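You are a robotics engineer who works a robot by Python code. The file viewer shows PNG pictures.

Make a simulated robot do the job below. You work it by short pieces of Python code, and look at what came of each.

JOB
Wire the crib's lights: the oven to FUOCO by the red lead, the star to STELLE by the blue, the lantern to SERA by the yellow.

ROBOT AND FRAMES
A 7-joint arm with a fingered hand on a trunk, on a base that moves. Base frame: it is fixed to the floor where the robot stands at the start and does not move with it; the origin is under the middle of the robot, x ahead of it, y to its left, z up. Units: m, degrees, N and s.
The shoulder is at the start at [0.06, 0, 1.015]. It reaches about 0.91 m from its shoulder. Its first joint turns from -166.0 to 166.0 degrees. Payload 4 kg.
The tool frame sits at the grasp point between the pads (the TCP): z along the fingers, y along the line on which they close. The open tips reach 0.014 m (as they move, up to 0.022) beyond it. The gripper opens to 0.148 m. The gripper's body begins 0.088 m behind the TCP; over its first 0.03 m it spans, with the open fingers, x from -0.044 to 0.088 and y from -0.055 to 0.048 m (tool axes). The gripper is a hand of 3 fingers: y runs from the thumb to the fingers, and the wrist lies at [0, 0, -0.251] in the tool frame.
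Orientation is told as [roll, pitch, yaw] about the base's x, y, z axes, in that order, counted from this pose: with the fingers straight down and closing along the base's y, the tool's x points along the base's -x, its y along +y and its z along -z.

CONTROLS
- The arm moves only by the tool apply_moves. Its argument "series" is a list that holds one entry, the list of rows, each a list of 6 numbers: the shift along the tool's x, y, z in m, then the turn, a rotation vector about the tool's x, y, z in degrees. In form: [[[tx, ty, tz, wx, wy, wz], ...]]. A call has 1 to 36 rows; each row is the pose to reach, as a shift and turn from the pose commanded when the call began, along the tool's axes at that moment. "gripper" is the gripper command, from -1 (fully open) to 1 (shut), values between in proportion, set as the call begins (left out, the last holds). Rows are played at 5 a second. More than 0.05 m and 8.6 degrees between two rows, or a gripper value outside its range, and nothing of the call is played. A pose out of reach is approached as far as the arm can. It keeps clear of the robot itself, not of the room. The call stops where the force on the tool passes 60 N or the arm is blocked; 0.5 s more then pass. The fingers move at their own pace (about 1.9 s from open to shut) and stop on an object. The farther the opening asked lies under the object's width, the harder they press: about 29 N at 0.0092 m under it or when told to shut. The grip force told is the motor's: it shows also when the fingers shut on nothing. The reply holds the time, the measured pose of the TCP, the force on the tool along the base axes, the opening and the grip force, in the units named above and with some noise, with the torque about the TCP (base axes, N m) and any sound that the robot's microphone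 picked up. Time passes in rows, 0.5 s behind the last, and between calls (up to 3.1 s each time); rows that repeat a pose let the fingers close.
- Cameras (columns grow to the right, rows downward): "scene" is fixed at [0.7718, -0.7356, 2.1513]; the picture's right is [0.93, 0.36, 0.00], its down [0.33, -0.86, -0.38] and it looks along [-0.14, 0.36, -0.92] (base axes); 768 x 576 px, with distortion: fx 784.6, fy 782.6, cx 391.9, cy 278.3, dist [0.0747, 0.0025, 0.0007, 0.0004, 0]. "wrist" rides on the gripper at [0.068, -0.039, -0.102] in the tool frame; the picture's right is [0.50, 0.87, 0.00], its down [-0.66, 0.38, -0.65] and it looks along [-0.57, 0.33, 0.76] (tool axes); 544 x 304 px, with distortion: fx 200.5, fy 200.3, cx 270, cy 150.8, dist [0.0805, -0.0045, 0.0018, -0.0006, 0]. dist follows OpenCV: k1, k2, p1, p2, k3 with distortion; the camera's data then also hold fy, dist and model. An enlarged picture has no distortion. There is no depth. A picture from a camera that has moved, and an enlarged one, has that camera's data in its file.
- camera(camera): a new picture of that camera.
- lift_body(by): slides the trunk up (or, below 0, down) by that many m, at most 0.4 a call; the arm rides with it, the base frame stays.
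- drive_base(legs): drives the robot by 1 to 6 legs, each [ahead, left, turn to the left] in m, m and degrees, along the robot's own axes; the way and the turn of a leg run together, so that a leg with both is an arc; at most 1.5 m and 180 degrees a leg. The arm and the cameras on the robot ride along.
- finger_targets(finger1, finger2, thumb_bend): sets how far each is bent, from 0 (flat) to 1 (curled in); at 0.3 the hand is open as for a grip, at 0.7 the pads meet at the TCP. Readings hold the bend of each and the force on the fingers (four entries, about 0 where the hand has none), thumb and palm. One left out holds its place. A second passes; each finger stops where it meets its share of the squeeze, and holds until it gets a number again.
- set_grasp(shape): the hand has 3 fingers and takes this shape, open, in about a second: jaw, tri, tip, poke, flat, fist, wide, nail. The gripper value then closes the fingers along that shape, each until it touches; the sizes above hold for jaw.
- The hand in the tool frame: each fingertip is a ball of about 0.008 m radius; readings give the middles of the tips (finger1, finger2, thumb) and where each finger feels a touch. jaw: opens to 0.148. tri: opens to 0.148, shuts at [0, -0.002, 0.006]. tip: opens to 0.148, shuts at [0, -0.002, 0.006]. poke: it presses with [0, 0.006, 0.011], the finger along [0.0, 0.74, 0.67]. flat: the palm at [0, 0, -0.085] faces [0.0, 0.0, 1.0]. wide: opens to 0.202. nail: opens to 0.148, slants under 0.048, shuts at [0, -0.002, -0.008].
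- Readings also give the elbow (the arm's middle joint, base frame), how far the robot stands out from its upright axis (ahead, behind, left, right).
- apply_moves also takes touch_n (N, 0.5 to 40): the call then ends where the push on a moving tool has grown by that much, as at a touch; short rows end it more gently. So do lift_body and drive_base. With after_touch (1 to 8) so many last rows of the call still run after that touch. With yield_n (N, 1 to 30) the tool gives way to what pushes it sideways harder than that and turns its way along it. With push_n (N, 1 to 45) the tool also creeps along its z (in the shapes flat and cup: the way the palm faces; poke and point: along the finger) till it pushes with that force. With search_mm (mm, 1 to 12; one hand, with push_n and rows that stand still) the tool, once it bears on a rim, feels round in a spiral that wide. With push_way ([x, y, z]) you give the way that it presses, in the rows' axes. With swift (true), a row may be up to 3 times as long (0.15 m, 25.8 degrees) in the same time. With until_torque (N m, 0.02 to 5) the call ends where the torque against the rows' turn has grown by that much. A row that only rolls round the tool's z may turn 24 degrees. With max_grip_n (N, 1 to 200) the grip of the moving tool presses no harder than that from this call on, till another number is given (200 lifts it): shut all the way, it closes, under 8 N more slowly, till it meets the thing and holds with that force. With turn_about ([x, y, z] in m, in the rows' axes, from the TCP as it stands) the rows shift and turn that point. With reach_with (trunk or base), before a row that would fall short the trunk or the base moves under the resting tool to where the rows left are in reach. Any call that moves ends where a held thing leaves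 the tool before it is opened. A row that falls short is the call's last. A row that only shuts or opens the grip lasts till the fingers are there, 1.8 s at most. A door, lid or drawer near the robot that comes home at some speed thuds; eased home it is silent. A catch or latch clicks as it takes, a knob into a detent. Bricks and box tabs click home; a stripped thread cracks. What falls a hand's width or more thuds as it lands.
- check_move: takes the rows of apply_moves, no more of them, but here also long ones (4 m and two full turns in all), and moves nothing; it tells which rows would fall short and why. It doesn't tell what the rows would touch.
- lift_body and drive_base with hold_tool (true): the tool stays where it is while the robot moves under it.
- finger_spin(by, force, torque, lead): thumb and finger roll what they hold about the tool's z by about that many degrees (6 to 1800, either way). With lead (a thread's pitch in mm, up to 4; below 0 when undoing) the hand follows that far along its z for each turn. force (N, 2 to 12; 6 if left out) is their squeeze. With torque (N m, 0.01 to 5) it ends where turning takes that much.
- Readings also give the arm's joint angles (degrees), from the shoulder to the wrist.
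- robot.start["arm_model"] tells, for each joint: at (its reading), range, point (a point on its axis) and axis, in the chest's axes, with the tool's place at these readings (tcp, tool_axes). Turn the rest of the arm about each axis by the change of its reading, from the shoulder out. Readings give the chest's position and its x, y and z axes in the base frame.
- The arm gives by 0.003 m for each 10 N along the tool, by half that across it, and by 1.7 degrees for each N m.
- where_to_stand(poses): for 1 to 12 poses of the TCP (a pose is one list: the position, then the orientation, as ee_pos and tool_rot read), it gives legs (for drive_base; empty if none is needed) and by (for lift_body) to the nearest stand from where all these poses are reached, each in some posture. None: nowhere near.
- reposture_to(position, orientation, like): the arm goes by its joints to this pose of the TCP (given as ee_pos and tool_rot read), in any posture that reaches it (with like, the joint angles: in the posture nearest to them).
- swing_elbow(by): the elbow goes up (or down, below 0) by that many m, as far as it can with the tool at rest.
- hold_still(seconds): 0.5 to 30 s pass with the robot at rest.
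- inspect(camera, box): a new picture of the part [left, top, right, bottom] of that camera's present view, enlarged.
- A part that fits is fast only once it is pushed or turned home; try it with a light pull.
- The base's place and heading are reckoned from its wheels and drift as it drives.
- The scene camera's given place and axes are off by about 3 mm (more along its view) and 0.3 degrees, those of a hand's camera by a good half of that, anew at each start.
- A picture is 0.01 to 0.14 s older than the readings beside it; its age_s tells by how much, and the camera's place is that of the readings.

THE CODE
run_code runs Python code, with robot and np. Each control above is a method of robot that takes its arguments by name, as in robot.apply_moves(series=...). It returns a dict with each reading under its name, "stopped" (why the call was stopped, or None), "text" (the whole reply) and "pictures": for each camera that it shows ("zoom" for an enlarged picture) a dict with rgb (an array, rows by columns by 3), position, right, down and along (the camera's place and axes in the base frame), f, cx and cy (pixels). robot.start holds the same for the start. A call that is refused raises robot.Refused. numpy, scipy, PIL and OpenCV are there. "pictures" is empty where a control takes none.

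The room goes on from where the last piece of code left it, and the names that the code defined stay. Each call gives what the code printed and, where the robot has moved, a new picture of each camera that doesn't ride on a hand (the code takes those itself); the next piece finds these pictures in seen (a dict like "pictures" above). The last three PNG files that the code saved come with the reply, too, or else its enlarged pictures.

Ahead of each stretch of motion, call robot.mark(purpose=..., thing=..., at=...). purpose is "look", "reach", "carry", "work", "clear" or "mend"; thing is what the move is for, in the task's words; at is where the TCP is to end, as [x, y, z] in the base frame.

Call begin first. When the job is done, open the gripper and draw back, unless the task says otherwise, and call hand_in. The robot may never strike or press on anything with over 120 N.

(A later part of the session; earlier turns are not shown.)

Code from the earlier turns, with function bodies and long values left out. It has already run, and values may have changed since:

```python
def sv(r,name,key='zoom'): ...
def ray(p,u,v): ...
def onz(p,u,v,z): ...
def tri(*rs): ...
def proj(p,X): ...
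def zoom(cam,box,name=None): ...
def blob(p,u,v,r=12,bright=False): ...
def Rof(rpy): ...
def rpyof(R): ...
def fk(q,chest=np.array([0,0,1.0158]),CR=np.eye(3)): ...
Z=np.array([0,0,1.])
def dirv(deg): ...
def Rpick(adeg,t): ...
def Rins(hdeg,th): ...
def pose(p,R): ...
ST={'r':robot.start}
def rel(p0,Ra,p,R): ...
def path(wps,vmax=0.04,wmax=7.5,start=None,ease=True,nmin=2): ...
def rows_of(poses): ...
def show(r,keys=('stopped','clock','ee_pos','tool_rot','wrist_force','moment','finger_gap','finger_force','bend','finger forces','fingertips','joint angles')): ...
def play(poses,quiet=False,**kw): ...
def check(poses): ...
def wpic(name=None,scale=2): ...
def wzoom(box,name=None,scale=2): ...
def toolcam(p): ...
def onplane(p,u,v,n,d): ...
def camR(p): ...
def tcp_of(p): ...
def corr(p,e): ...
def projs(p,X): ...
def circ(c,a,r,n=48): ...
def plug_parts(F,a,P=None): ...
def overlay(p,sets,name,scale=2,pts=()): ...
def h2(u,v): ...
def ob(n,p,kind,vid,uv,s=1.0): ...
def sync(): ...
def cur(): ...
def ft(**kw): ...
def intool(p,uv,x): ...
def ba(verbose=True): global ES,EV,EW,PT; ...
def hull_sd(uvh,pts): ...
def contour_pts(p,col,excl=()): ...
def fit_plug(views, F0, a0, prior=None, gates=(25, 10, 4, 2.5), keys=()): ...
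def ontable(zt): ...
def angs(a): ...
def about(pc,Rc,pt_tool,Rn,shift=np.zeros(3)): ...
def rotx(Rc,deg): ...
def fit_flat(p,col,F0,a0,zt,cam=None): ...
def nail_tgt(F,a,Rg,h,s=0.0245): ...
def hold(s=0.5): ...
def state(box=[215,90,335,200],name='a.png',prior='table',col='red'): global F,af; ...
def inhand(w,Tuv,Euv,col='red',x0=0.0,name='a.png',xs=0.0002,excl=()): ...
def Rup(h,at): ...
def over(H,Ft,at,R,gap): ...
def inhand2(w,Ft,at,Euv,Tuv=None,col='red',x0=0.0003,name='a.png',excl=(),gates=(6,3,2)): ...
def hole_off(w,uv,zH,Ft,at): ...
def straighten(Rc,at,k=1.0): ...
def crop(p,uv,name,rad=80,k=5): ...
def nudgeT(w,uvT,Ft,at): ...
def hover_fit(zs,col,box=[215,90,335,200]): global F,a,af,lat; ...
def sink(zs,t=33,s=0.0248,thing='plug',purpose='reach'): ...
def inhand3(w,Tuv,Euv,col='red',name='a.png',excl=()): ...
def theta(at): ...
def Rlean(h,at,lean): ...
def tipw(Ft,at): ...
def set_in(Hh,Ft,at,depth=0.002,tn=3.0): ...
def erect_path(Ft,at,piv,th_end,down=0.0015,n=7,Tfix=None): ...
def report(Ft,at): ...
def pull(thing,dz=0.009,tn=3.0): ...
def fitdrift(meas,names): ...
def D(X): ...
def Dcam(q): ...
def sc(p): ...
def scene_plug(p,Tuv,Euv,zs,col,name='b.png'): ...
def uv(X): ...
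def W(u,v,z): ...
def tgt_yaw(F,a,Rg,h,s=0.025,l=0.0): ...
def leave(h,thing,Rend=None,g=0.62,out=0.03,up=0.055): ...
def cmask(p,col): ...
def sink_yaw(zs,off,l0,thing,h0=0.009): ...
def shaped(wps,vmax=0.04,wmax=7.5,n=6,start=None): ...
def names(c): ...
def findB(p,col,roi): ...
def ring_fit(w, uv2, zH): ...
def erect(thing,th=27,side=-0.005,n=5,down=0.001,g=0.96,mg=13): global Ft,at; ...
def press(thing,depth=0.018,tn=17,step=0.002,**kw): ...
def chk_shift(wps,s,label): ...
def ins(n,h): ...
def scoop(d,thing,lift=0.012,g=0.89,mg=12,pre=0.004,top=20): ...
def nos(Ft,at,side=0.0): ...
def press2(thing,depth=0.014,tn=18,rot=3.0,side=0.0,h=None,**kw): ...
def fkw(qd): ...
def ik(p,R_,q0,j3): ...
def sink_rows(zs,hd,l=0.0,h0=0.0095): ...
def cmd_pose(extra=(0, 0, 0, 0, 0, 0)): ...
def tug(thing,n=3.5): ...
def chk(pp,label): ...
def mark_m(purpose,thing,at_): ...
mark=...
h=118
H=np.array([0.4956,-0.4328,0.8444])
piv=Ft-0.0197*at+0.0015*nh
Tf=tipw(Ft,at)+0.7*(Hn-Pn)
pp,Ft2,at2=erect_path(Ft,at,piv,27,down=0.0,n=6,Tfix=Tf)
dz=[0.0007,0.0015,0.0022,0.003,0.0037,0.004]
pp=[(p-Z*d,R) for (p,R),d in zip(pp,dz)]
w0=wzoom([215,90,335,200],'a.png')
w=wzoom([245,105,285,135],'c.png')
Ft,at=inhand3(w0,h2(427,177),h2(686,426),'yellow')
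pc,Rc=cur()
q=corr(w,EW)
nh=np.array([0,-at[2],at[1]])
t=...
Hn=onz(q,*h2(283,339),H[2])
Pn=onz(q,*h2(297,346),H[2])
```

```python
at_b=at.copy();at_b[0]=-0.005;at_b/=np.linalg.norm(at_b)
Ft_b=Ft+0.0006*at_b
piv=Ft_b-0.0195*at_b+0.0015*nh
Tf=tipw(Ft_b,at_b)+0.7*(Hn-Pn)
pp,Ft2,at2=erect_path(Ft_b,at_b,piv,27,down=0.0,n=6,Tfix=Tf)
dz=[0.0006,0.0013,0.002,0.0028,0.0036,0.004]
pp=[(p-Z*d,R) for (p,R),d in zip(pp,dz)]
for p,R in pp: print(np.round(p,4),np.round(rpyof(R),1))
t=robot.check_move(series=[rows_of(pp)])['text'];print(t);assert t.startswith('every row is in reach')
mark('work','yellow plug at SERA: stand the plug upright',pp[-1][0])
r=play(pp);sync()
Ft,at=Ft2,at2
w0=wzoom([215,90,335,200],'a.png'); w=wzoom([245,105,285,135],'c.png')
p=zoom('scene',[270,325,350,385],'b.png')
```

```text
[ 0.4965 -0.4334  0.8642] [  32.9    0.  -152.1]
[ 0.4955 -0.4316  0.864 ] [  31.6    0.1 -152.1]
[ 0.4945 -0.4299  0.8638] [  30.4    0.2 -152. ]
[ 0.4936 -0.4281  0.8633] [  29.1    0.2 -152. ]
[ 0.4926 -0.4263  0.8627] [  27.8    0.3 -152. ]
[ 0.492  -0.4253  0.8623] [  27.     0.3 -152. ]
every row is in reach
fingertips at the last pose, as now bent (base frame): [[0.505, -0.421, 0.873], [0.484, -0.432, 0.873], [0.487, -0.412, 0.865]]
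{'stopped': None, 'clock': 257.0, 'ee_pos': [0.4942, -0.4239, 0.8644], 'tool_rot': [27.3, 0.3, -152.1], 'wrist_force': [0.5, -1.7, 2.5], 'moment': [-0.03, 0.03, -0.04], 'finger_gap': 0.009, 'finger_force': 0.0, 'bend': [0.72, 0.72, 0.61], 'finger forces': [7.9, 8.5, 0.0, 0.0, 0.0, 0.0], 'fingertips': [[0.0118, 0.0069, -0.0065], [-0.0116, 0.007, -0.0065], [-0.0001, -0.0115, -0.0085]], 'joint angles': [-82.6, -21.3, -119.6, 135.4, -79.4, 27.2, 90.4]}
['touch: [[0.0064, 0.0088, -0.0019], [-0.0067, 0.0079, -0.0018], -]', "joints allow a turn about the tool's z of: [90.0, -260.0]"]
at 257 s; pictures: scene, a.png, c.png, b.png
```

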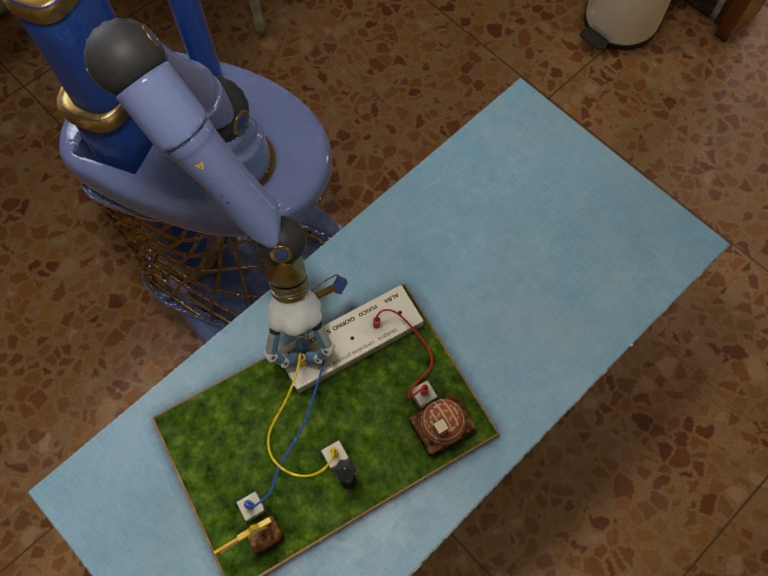

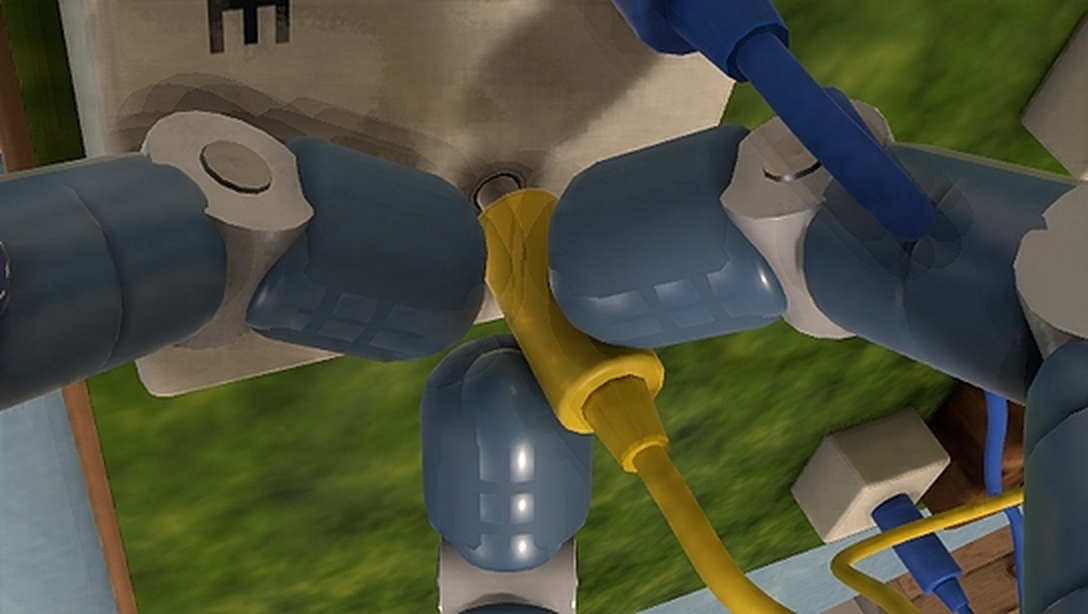

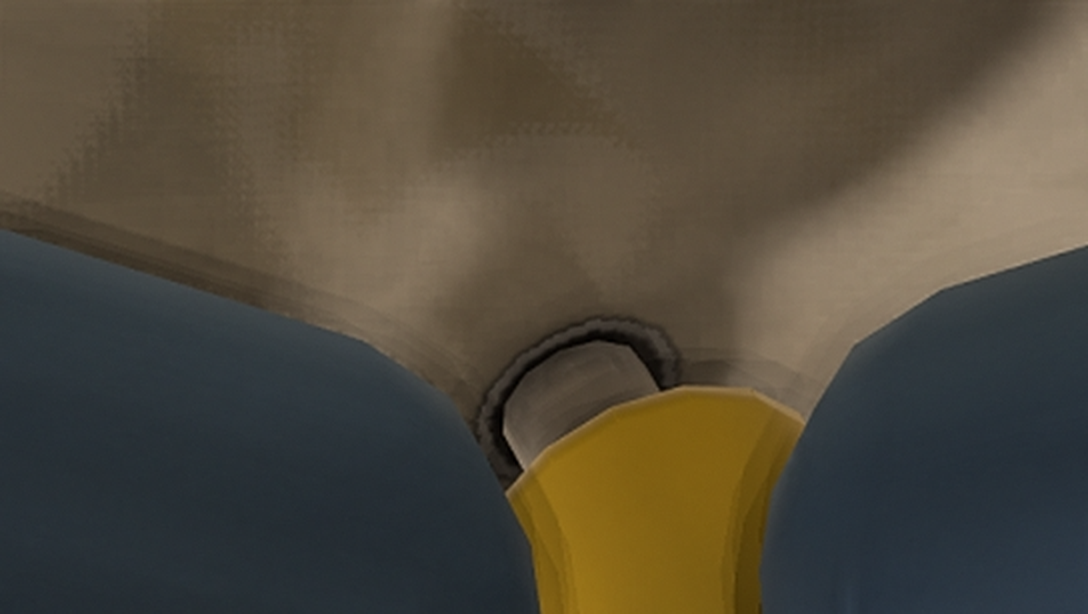

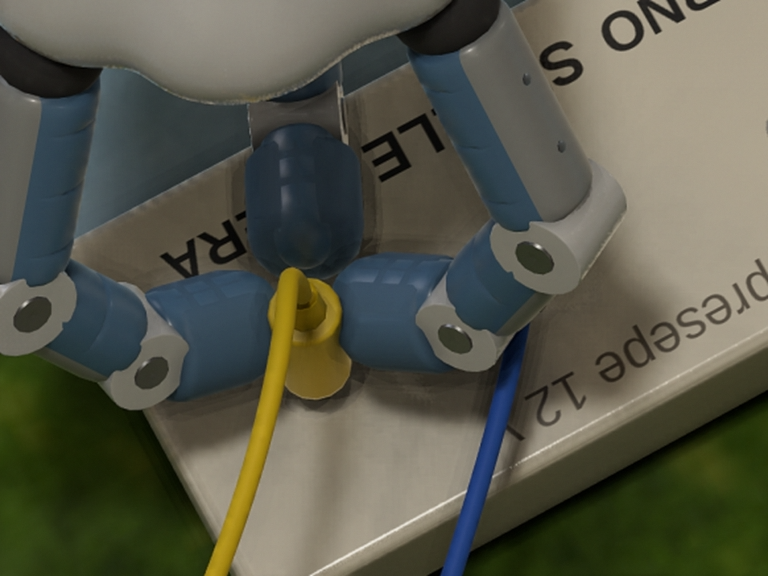

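```python
pc,Rc=cur();print(pc,rpyof(Rc))
q=corr(w0,EW);qt=corr(toolcam(w0),EW)
P_=contour_pts(w0,'yellow')
Ft1,at1,e=fit_plug([(qt,P_)],Ft,at,prior=lambda F,a:[(F[0]+(0.0)*a[0])/0.0007,a[0]/0.02],gates=(10,6,3,2),keys=[(qt,'E',h2(646,454),2.0)])
print(Ft1,at1,theta(at1),e)
Ft,at=Ft1,at1
nh=np.array([0,-at[2],at[1]])
for t in ST['r']['fingertips']:
    d_=np.array(t)-Ft;print('ball s',-d_@at,'n',d_@nh,'x',d_[0])
aw=Rc@at;Fw=pc+Rc@Ft
Hn=onz(corr(w,EW),*h2(580,408),H[2])
print('F',Fw,'above',Fw[2]-H[2],'Hn',Hn,'lean',np.degrees(np.arccos(-aw[2])),'along h',aw@dirv(h),'side',aw@dirv(h-90))
overlay(q,plug_parts(Fw,aw),'a.png',pts=[Hn])
# depth from the hole's ray: where the plug axis passes the ray through the ring's centre
o,dr=ray(corr(w,EW),*h2(580,408))
A=np.column_stack([aw,-dr]);x=np.linalg.lstsq(A,o-Fw,rcond=None)[0];print('pin showing',x[0],'miss',np.linalg.norm(A@x-(o-Fw)))
```

```text
[ 0.4922 -0.4257  0.8639] [  27.1992    0.3648 -152.1584]
[-0.0006  0.0015  0.0138] [-0.0033 -0.4467  0.8947] 26.533208498648907 [(146, 1.01)]
ball s 0.020629884021912116 n 0.00428983537888106 x 0.01235527267087081
ball s 0.02059703577762312 n 0.004200368310211528 x -0.011044727329129188
ball s 0.014160265620814669 n 0.02164520399145065 x 0.0004552726708708114
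F [ 0.4954 -0.4327  0.8523] above 0.007937068700573646 Hn [ 0.4948 -0.4351  0.8444] lean 0.6885651758342104 along h -0.01163146496194476 side 0.0030210234430678154
pin showing 0.006048173586223101 miss 0.00019692286000164402
at 257 s; pictures: a.png
```

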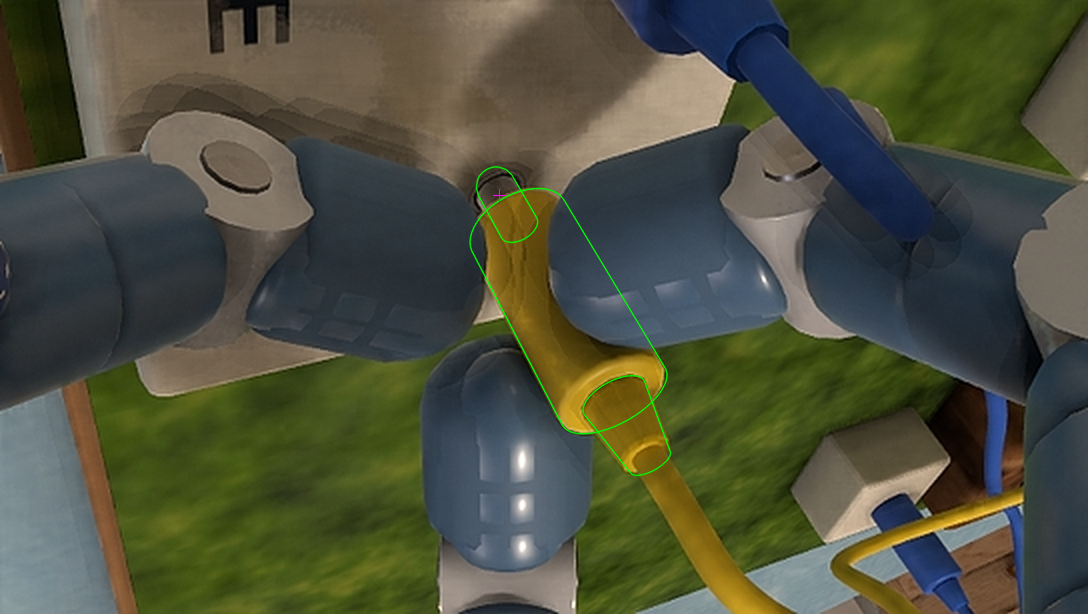

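```python
pc,Rc=cur();hv=dirv(h)
zs=[0.0003,0.001,0.002,0.003,0.004,0.005,0.006,0.007]
pp=[(pc-Z*z-hv*0.0011*min(1,(k+1)/2),Rc) for k,z in enumerate(zs)]
mark('work','yellow plug at SERA: press home',pc-Z*0.006)
r=play(pp,touch_n=15);sync();print('went',cur()[0]-pc)
print([l for l in r['text'].split('\n') if 'heard' in l or 'sound' in l])
w0=wzoom([215,90,335,200],'a.png'); w=wzoom([245,105,285,135],'c.png')
p=zoom('scene',[270,325,350,385],'b.png')
```

```text
{'stopped': None, 'clock': 259.1, 'ee_pos': [0.4946, -0.4258, 0.8588], 'tool_rot': [27.2, 0.3, -152.0], 'wrist_force': [1.1, -1.1, 7.9], 'moment': [-0.02, -0.05, -0.04], 'finger_gap': 0.0089, 'finger_force': 0.0, 'bend': [0.72, 0.72, 0.61], 'finger forces': [13.5, 14.2, 0.0, 0.1, 0.0, 0.0], 'fingertips': [[0.0117, 0.0047, -0.0081], [-0.0116, 0.007, -0.0065], [-0.0001, -0.0115, -0.0085]], 'joint angles': [-83.6, -22.3, -120.6, 135.5, -81.8, 27.3, 92.3]}
['touch: [[0.0069, 0.0071, -0.002], [-0.006, 0.0096, -0.0027], -]', "joints allow a turn about the tool's z of: [80.0, -260.0]"]
went [ 0.0011  0.0005 -0.0057]
[]
at 259 s; pictures: scene, a.png, c.png, b.png
```

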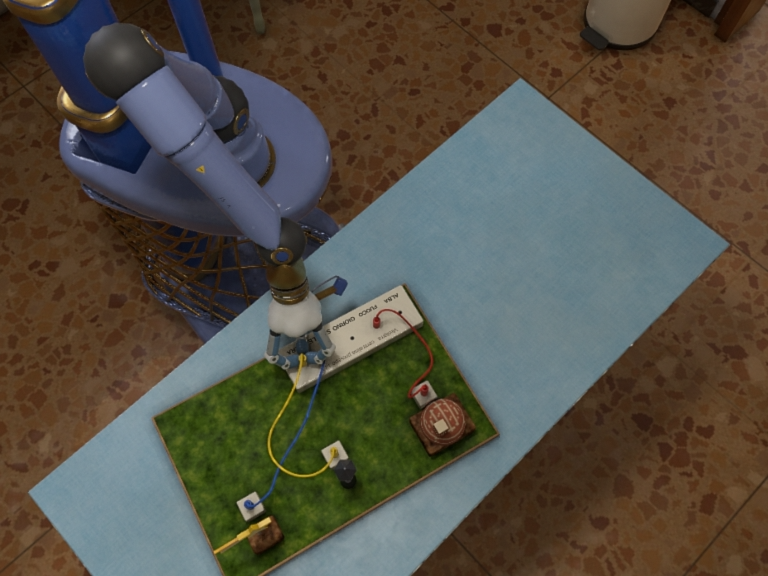

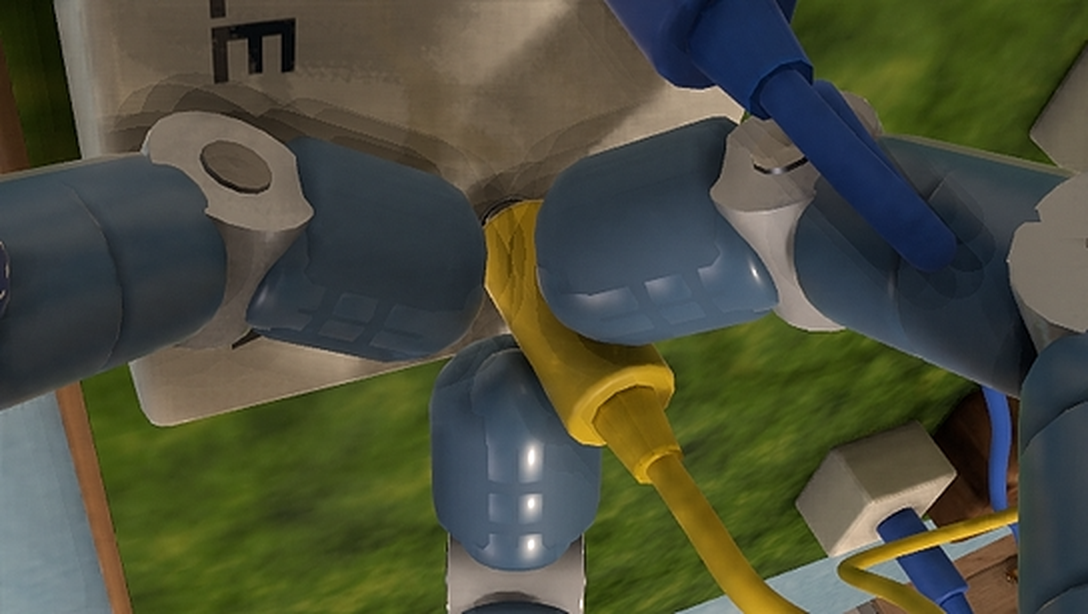

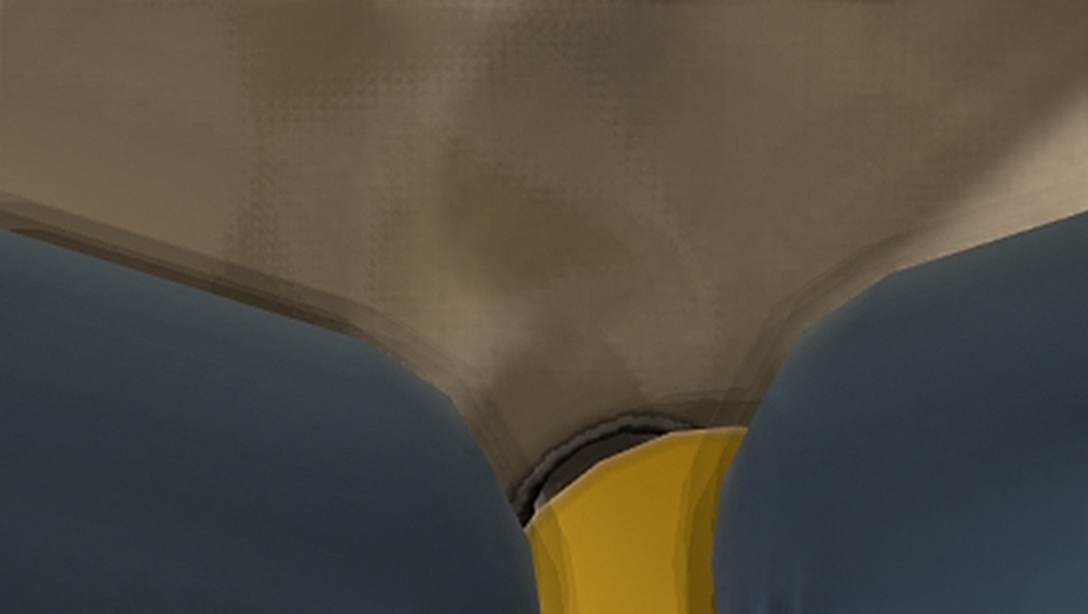

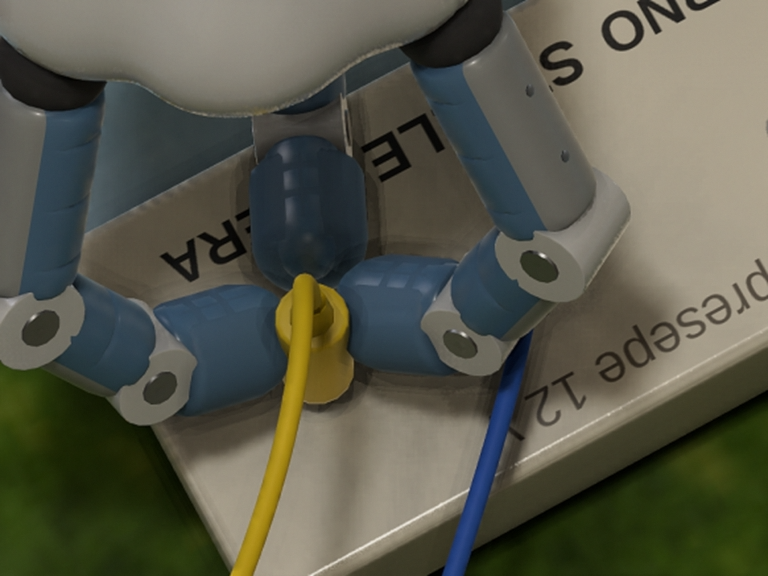

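```python
pc,Rc=cur();qt=corr(toolcam(w0),EW);q=corr(w0,EW)
def onx(px,x):
    o,d=ray(qt,*h2(*px));return o+d*((x-o[0])/d[0])
for x in (0.008,0.009):
    c=onx((236,166),x);print('thumb joint',c,'height',(pc+Rc@c)[2]-H[2])
    for px in ((185,111),(230,113),(270,128),(297,150),(150,130)):
        k=onx(px,x);print('   ',px,np.round(k,4),round((pc+Rc@k)[2]-H[2],4))
P_=contour_pts(w0,'yellow')
Ft1,at1,e=fit_plug([(qt,P_)],Ft-0.002*at,at,prior=lambda F,a:[F[0]/0.0007,a[0]/0.02],gates=(10,6,3,2),keys=[(qt,'E',h2(657,465),2.0)])
Ft,at=Ft1,at1;aw=Rc@at;Fw=pc+Rc@Ft
nh=np.array([0,-at[2],at[1]])
for t in ST['r']['fingertips']:
    d_=np.array(t)-Ft;print('ball s',-d_@at,'n',d_@nh,'x',d_[0])
print(Ft,theta(at),e,'F above',Fw[2]-H[2],'along h',aw@dirv(h),'side',aw@dirv(h-90))
o,dr=ray(corr(w,EW),*h2(612,505))
A=np.column_stack([aw,-dr]);x=np.linalg.lstsq(A,o-Fw,rcond=None)[0];print('pin showing',x[0],'miss',np.linalg.norm(A@x-(o-Fw)))
overlay(q,plug_parts(Fw,aw),'a.png')
```

```text
thumb joint [ 0.008  -0.0334 -0.0118] height 0.009135293060170913
    (185, 111) [ 0.008  -0.0393 -0.007 ] 0.0021
    (230, 113) [ 0.008  -0.0355 -0.004 ] 0.0012
    (270, 128) [ 0.008  -0.0315 -0.0034] 0.0025
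    (297, 150) [ 0.008  -0.0284 -0.005 ] 0.0053
    (150, 130) [ 0.008  -0.0414 -0.0123] 0.0058
thumb joint [ 0.009  -0.0334 -0.0133] height 0.010403705646941819
    (185, 111) [ 0.009  -0.0393 -0.0086] 0.0035
    (230, 113) [ 0.009  -0.0356 -0.0056] 0.0026
    (270, 128) [ 0.009  -0.0316 -0.005 ] 0.0039
    (297, 150) [ 0.009  -0.0286 -0.0066] 0.0066
    (150, 130) [ 0.009  -0.0413 -0.0137] 0.0071
ball s 0.019011768533334597 n 0.007054711001940978 x 0.012272657696533485
ball s 0.018404615248390783 n 0.004269091229084378 x -0.011027342303466515
ball s 0.011423792419289905 n 0.02145353895853547 x 0.00047265769653348386
[-0.0006  0.0018  0.0118] 28.713598795887403 [(151, 0.84)] F above 0.0042109916995635155 along h 0.02345040785648092 side -0.0036948662730372926
pin showing 0.003193589729455777 miss 0.00033499003364378976
at 259 s; pictures: a.png
```

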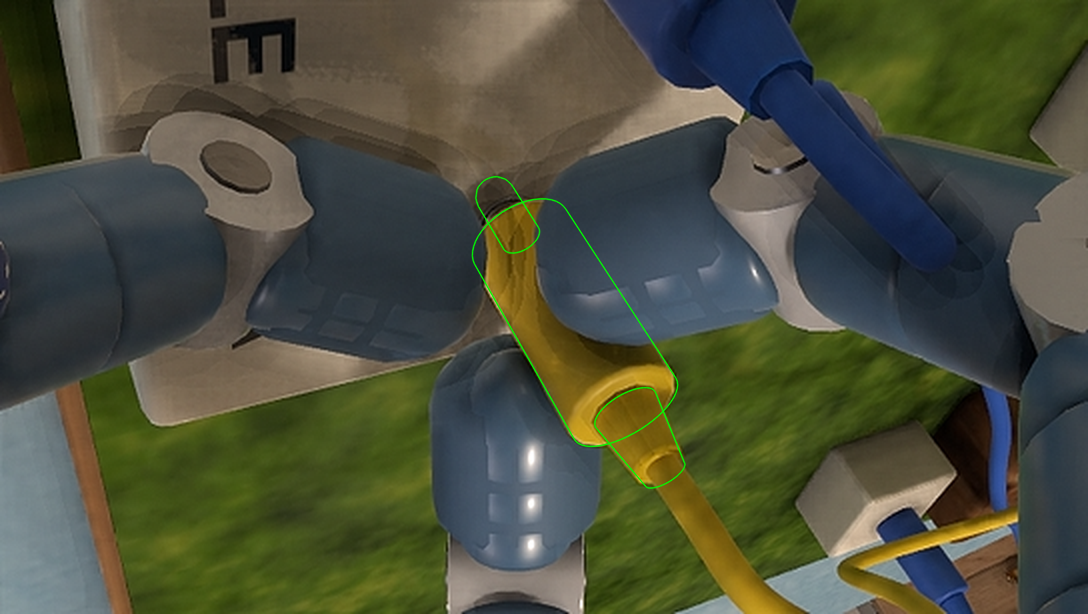

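```python
pc,Rc=cur();G=np.array([0,0.008,-0.0023])
seq=[(2.5,0.0),(5,0.0005),(7,0.0015),(8,0.003),(8,0.0045),(8,0.006),(8,0.007)]
pp=[about(pc,Rc,G,rotx(Rc,k),-Z*z) for k,z in seq]
for P_,R_ in pp: print(np.round(P_,4),np.round(rpyof(R_),1),'knuckle',round((P_+R_@np.array([0,-0.0355,-0.005]))[2]-H[2],4))
assert rpyof(pp[-1][1])[0]<21
t=robot.check_move(series=[rows_of(pp)])['text'];assert t.startswith('every row is in reach'),t
mark('work','yellow plug at SERA: press home',pc-Z*0.003)
r=play(pp,touch_n=10);sync();print('went',cur()[0]-pc)
print(r['text'][-400:])
w0=wzoom([215,90,335,200],'a.png'); w=wzoom([245,105,285,135],'c.png')
p=zoom('scene',[270,325,350,385],'b.png')
```

```text
[ 0.4932 -0.425   0.8585] [  24.9    0.5 -152.1] knuckle 0.0037
[ 0.4931 -0.4248  0.8583] [  22.4    0.5 -152.1] knuckle 0.005
[ 0.493  -0.4247  0.8576] [  20.4    0.5 -152.1] knuckle 0.0055
[ 0.493  -0.4246  0.8562] [  19.4    0.5 -152.1] knuckle 0.0047
[ 0.493  -0.4246  0.8547] [  19.4    0.5 -152.1] knuckle 0.0032
[ 0.493  -0.4246  0.8532] [  19.4    0.5 -152.1] knuckle 0.0017
[ 0.493  -0.4246  0.8522] [  19.4    0.5 -152.1] knuckle 0.0007
{'stopped': None, 'clock': 261.2, 'ee_pos': [0.4925, -0.4222, 0.8513], 'tool_rot': [19.1, 0.1, -152.1], 'wrist_force': [-2.7, 3.9, 6.9], 'moment': [0.16, 0.04, -0.09], 'finger_gap': 0.0065, 'finger_force': 0.1, 'bend': [0.76, 0.76, 0.61], 'finger forces': [0.0, 0.1, 0.0, 0.0, 4.8, 0.0], 'fingertips': [[0.005, 0.0034, -0.0103], [-0.0061, 0.003, -0.01], [0.0, -0.0118, -0.009]], 'joint angles': [-81.6, -28.4, -117.4, 129.5, -65.2, 34.5, 74.0]}
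['touch: [-, -, [0.0003, -0.0361, -0.0058]]', "joints allow a turn about the tool's z of: [110.0, -250.0]"]
went [-0.0021  0.0023 -0.0072]
: [-81.6, -28.4, -117.4, 129.5, -65.2, 34.5, 74.0]
elbow: [0.216, -0.2887, 1.3025]
joints allow a turn about the tool's z of: [110.0, -250.0]
trunk travel left (down, up): [-0.451, 0.139]
robot x, y, heading: [0.1565, -0.1063, -0.2]
stands out: [0.398, 0.327, 0.315, 0.357]
chest position: [0.1524, -0.1097, 1.0154]
chest axes: [[1.0, -0.0034, 0.0005], [0.0034, 1.0, -0.0005], [-0.0005, 0.0005, 1.0]]
at 261 s; pictures: scene, a.png, c.png, b.png
```

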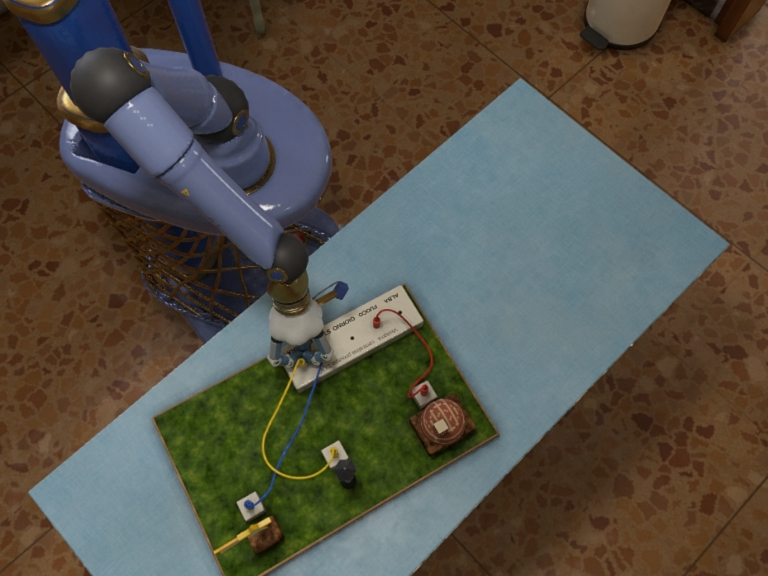

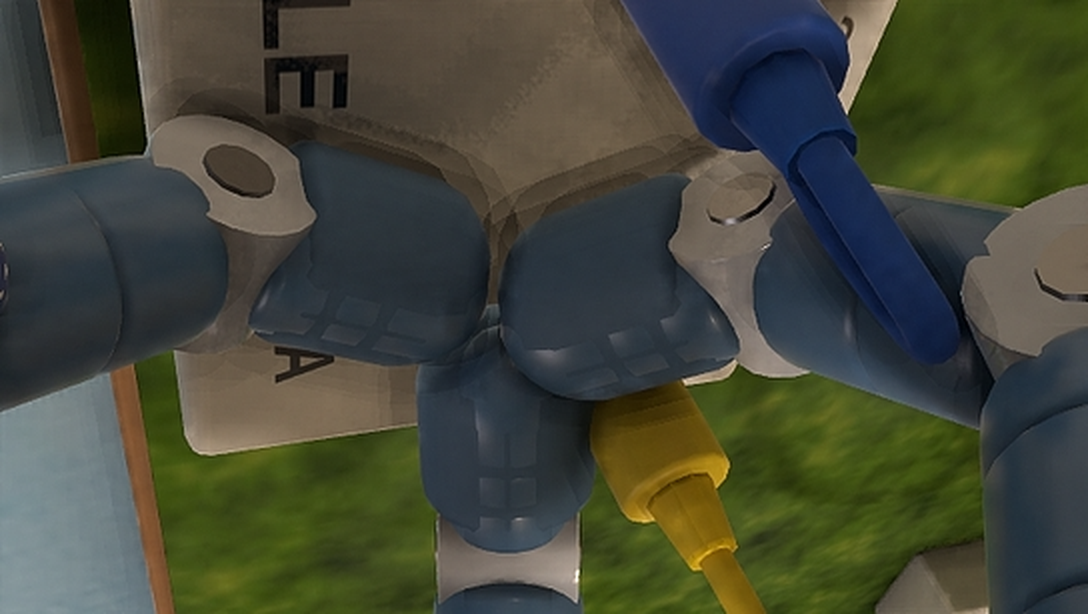

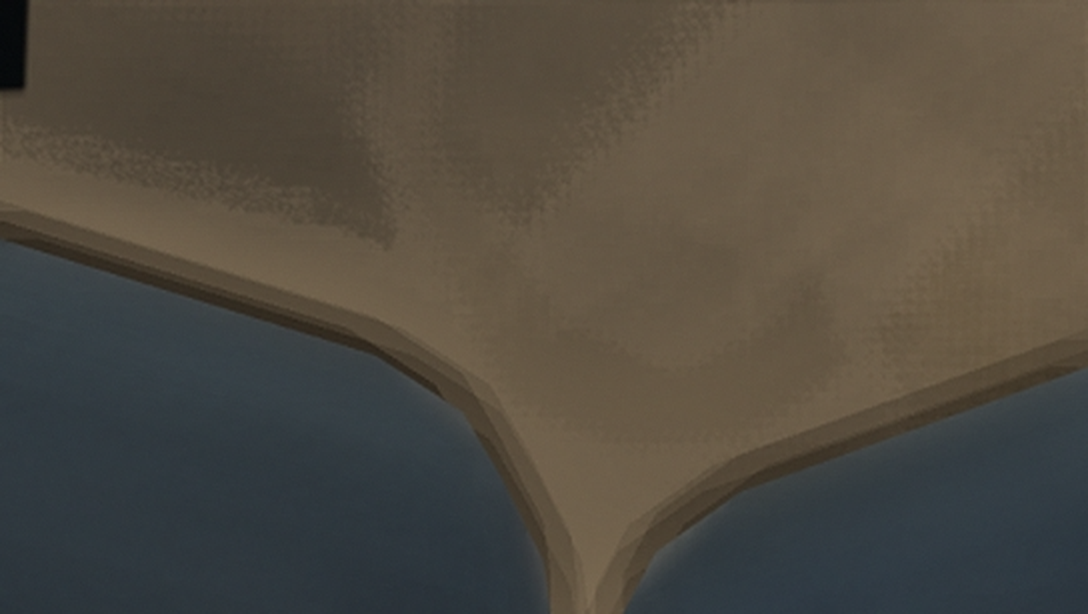

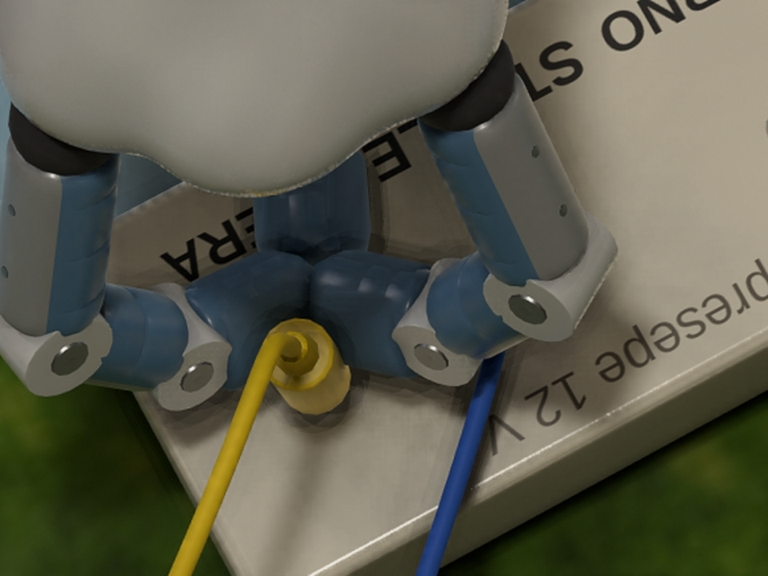

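```python
print([l for l in r['text'].split('\n')][:14])
pc,Rc=cur();q=corr(w0,EW);qs=sc(p)
Hs=onz(sc(zoom('scene',[270,325,350,385])),*[0,0],H[2])  # placeholder, not used
views=[(q,contour_pts(w0,'yellow')),(qs,contour_pts(p,'yellow'))]
F0=np.r_[0.4952,-0.4328,H[2]+0.003];a0=np.array([0,0.02,-1.0])
keys=[(q,'E',h2(713,557),2.0)]
Fw,aw,e=fit_plug(views,F0,a0,gates=(14,8,4,2.5),keys=keys)
print(Fw,Fw[2]-H[2],aw,'lean',np.degrees(np.arccos(-aw[2])),e)
print('in tool',Rc.T@(Fw-pc),Rc.T@aw)
overlay(q,plug_parts(Fw,aw),'a.png');overlay(qs,plug_parts(Fw,aw),'b.png',scale=1)
```

```text
['clock: 261.2', 'ee_pos: [0.4925, -0.4222, 0.8513]', 'tool_rot: [19.1, 0.1, -152.1]', 'wrist_force: [-2.7, 3.9, 6.9]', 'moment: [0.16, 0.04, -0.09]', 'finger_gap: 0.0065', 'finger_force: 0.1', 'shape: nail', 'bend: [0.76, 0.76, 0.61]', 'finger forces: [0.0, 0.1, 0.0, 0.0, 4.8, 0.0]', 'fingertips: [[0.005, 0.0034, -0.0103], [-0.0061, 0.003, -0.01], [0.0, -0.0118, -0.009]]', 'touch: [-, -, [0.0003, -0.0361, -0.0058]]', 'joint angles: [-81.6, -28.4, -117.4, 129.5, -65.2, 34.5, 74.0]', 'elbow: [0.216, -0.2887, 1.3025]']
[ 0.4952 -0.4332  0.8494] 0.005041584237000851 [-0.0444  0.1367 -0.9896] lean 8.265059068863277 [(116, 1.12), (118, 1.1)]
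in tool [-0.0013  0.0099  0.0051] [ 0.0227 -0.4571  0.8891]
at 261 s; pictures: a.png, b.png
```

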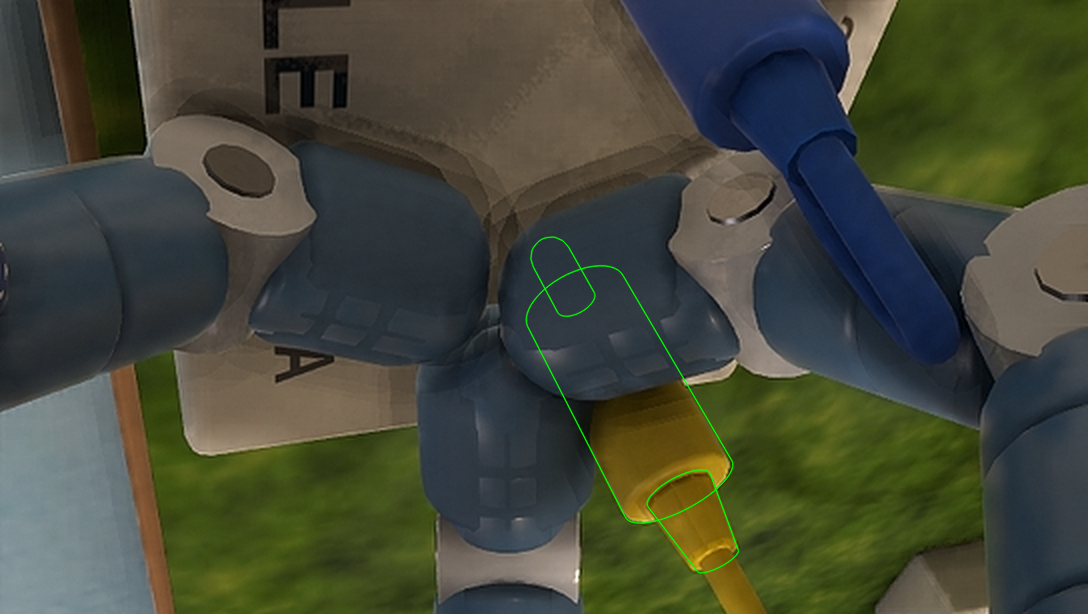

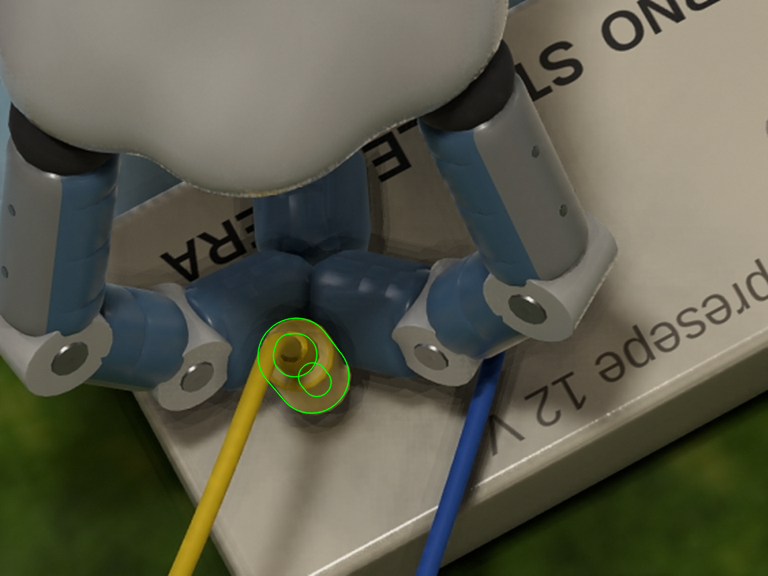

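```python
pc,Rc=cur();hv=dirv(h)
Rt=Rpick(h,-4)
Cw=Fw-0.021*aw
print('plug centre',Cw,'hole',H)
Cg=Cw.copy();Cg[:2]=0.75*Cw[:2]+0.25*np.array([0.4952,-0.4328])
tgt=Cg-Rt@np.array([0,0.0,-0.003])
p1=[(pc+Z*0.005+hv*0.001,Rc),(pc+Z*0.012+hv*0.003,Rpick(h,-16)),(pc+Z*0.018+hv*0.003,Rpick(h,-11))]
pa=p1[-1][0]+Z*0.0
p2=[(pa,Rpick(h,-8))]+[(pa+(tgt-pa)*k,Rpick(h,t_)) for k,t_ in ((0.15,-5.5),(0.5,-4),(0.85,-4),(1,-4))]
print(pc,pa,tgt)
chk(p1+p2+[(tgt-Z*0.012,Rt)],'regrip')
# finger clearance to the plug along the first part (fingers as now)
for P_,R_ in p1:
    for t in ST['r']['fingertips'][:2]:
        X=P_+R_@np.array(t)-Fw;print(round(np.linalg.norm(X-(X@aw)*aw),4),end=' ')
    print()
```

```text
plug centre [ 0.4961 -0.4361  0.8702] hole [ 0.4956 -0.4328  0.8444]
[ 0.4912 -0.4229  0.851 ] [ 0.4898 -0.4203  0.869 ] [ 0.496  -0.4355  0.8672]
regrip 9 : every row is in reach
0.016 0.0154 
0.0183 0.0177 
0.0182 0.0176
at 261 s; pictures: scene
```

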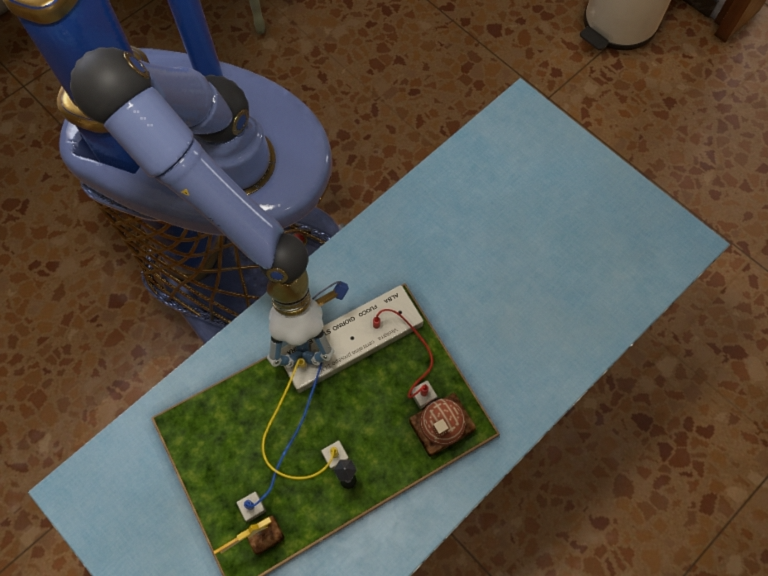

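```python
mark('mend','yellow plug at SERA: grip it anew with three fingers',tgt)
r=play(p1);sync();pa,Ra_=cur()
p2=[(pa,Rpick(h,-8))]+[(pa+(tgt-pa)*k,Rpick(h,t_)) for k,t_ in ((0.15,-5.5),(0.5,-4),(0.85,-4),(1,-4))]
# the plug must still stand where it stood
w0=wzoom([215,90,335,200]);q=corr(w0,EW)
F2,a2,e=fit_plug([(q,contour_pts(w0,'yellow'))],Fw,aw,prior=lambda F,a:list((F-Fw)/0.001),gates=(14,8,4,2.5))
print(F2,a2,e)
if e[0][0]>50 and e[0][1]<1.6 and a2@aw>0.99:
    r=play(p2,gripper=0.6);sync()
w0=wzoom([215,90,335,200],'a.png')
p=zoom('scene',[270,325,350,385],'b.png')
```

```text
{'stopped': None, 'clock': 262.3, 'ee_pos': [0.4909, -0.424, 0.8684], 'tool_rot': [11.4, 0.1, -152.1], 'wrist_force': [0.2, 0.0, 1.3], 'moment': [-0.05, 0.01, 0.02], 'finger_gap': 0.0081, 'finger_force': 0.0, 'bend': [0.74, 0.73, 0.61], 'finger forces': [0.0, 0.1, 0.0, 0.0, 0.0, 0.1], 'fingertips': [[0.009, 0.0051, -0.0102], [-0.0101, 0.006, -0.0076], [-0.0005, -0.0136, -0.0072]], 'joint angles': [-77.6, -33.2, -111.3, 122.3, -52.6, 45.6, 60.3]}
["joints allow a turn about the tool's z of: [130.0, -250.0]"]
[ 0.4976 -0.4307  0.8492] [ 0.12    0.6135 -0.7805] [(99, 1.31)]
at 262 s; pictures: scene, a.png, b.png
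```

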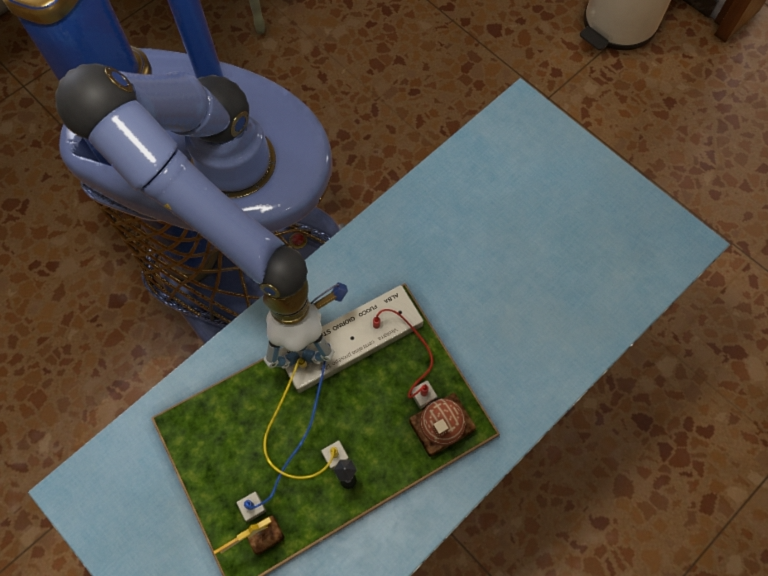

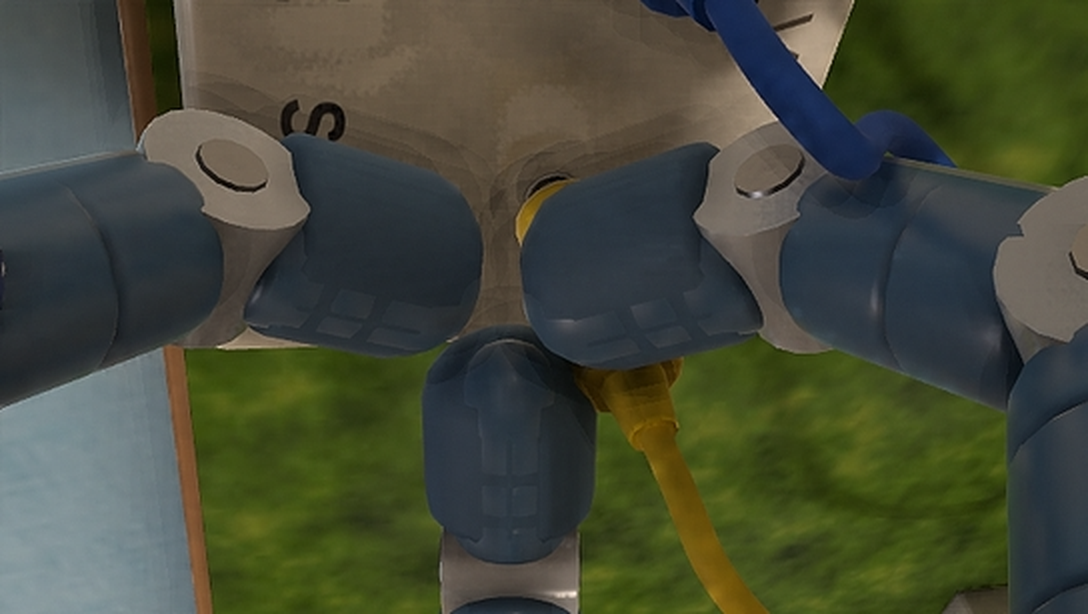

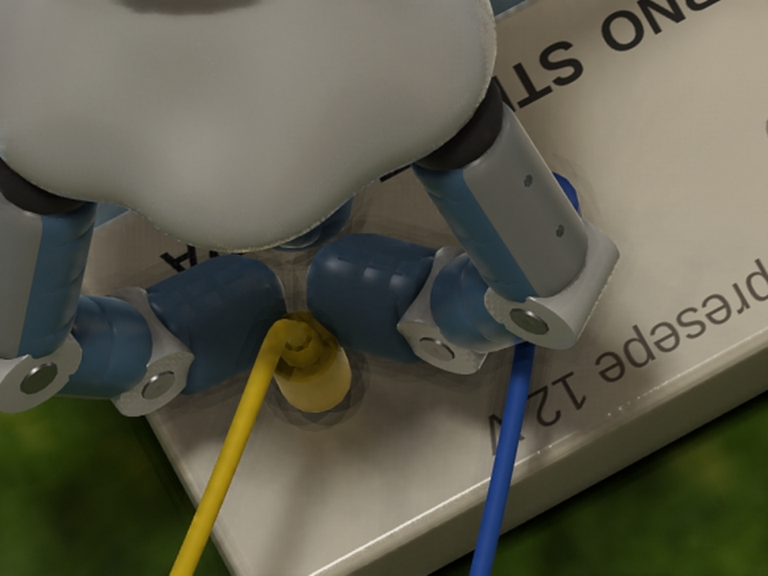

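```python
pc,Rc=cur();q=corr(w0,EW);qs=sc(p)
views=[(q,contour_pts(w0,'yellow')),(qs,contour_pts(p,'yellow'))]
keys=[(q,'E',h2(654,434),1.0)]
F2,a2,e=fit_plug(views,Fw,aw,prior=lambda F,a:list((F-Fw)/0.001),gates=(6,4,2.5),keys=keys)
print(pc,F2,F2[2]-H[2],a2,'lean',np.degrees(np.arccos(-a2[2])),e)
print('in tool',Rc.T@(F2-0.021*a2-pc),Rc.T@a2)
for t in ST['r']['fingertips']:
    X=pc+Rc@np.array(t)-F2;print(round(np.linalg.norm(X-(X@a2)*a2),4),round(-X@a2,4))
overlay(q,plug_parts(F2,a2),'a.png');overlay(qs,plug_parts(F2,a2),'b.png',scale=1)
```

```text
[ 0.4906 -0.4238  0.8669] [ 0.4954 -0.433   0.8501] 0.005688826400033875 [-0.0493  0.1615 -0.9856] lean 9.72009183826577 [(71, 1.28), (95, 1.06)]
in tool [-0.0006  0.0144 -0.0011] [ 0.028  -0.3551  0.9344]
0.0154 0.026
0.0138 0.0244
0.0283 0.0168
at 262 s; pictures: a.png, b.png
```

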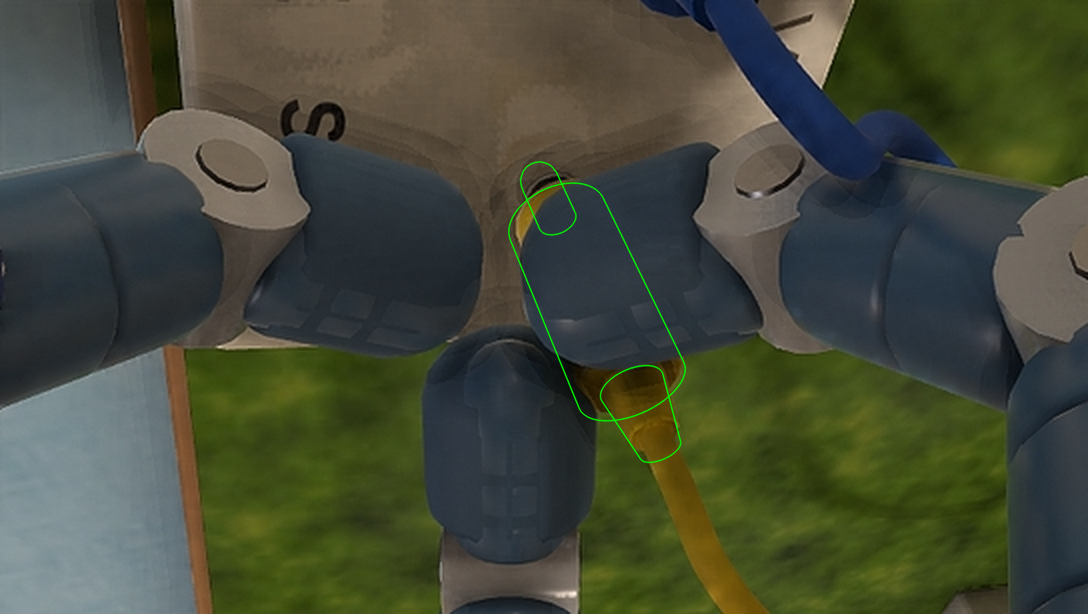

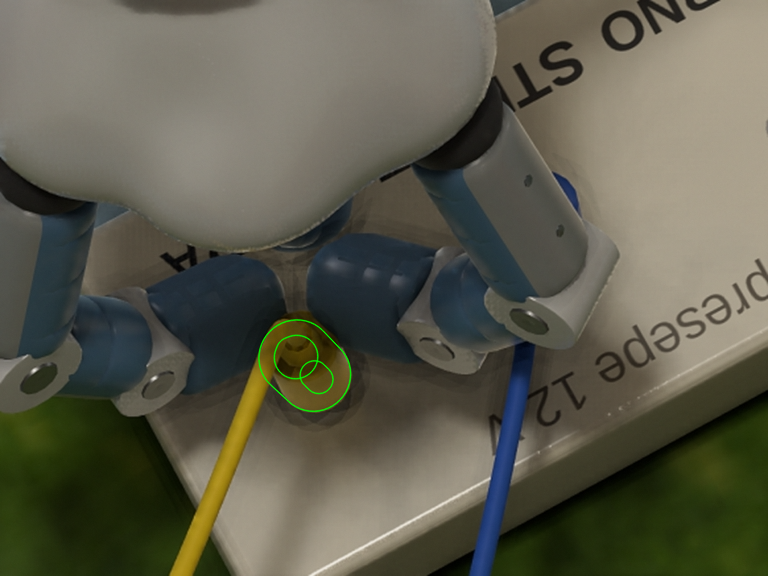

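```python
pa,Ra_=cur();pa1=pa+hv*0.001
p2=[(pa1,Rpick(h,-9))]+[(pa1+(tgt-pa1)*k,Rpick(h,t_)) for k,t_ in ((0.1,-6),(0.45,-4),(0.85,-4),(1,-4))]
mark('mend','yellow plug at SERA: grip it anew with three fingers',tgt)
r=play(p2,gripper=0.6);sync()
w0=wzoom([215,90,335,200],'a.png')
p=zoom('scene',[270,325,350,385],'b.png')
```

```text
{'stopped': None, 'clock': 263.8, 'ee_pos': [0.4967, -0.4325, 0.8679], 'tool_rot': [3.7, -0.2, -151.6], 'wrist_force': [0.0, -0.8, -0.4], 'moment': [0.03, 0.0, 0.01], 'finger_gap': 0.0296, 'finger_force': 0.1, 'bend': [0.66, 0.67, 0.55], 'finger forces': [0.0, 0.0, 0.0, 0.0, 0.0, 0.0], 'fingertips': [[0.022, 0.0123, -0.0076], [-0.0204, 0.0119, -0.0082], [0.0003, -0.0231, -0.0079]], 'joint angles': [-80.9, -40.0, -112.4, 112.9, -47.9, 56.3, 53.1]}
["joints allow a turn about the tool's z of: [140.0, -240.0]"]
at 264 s; pictures: scene, a.png, b.png
```

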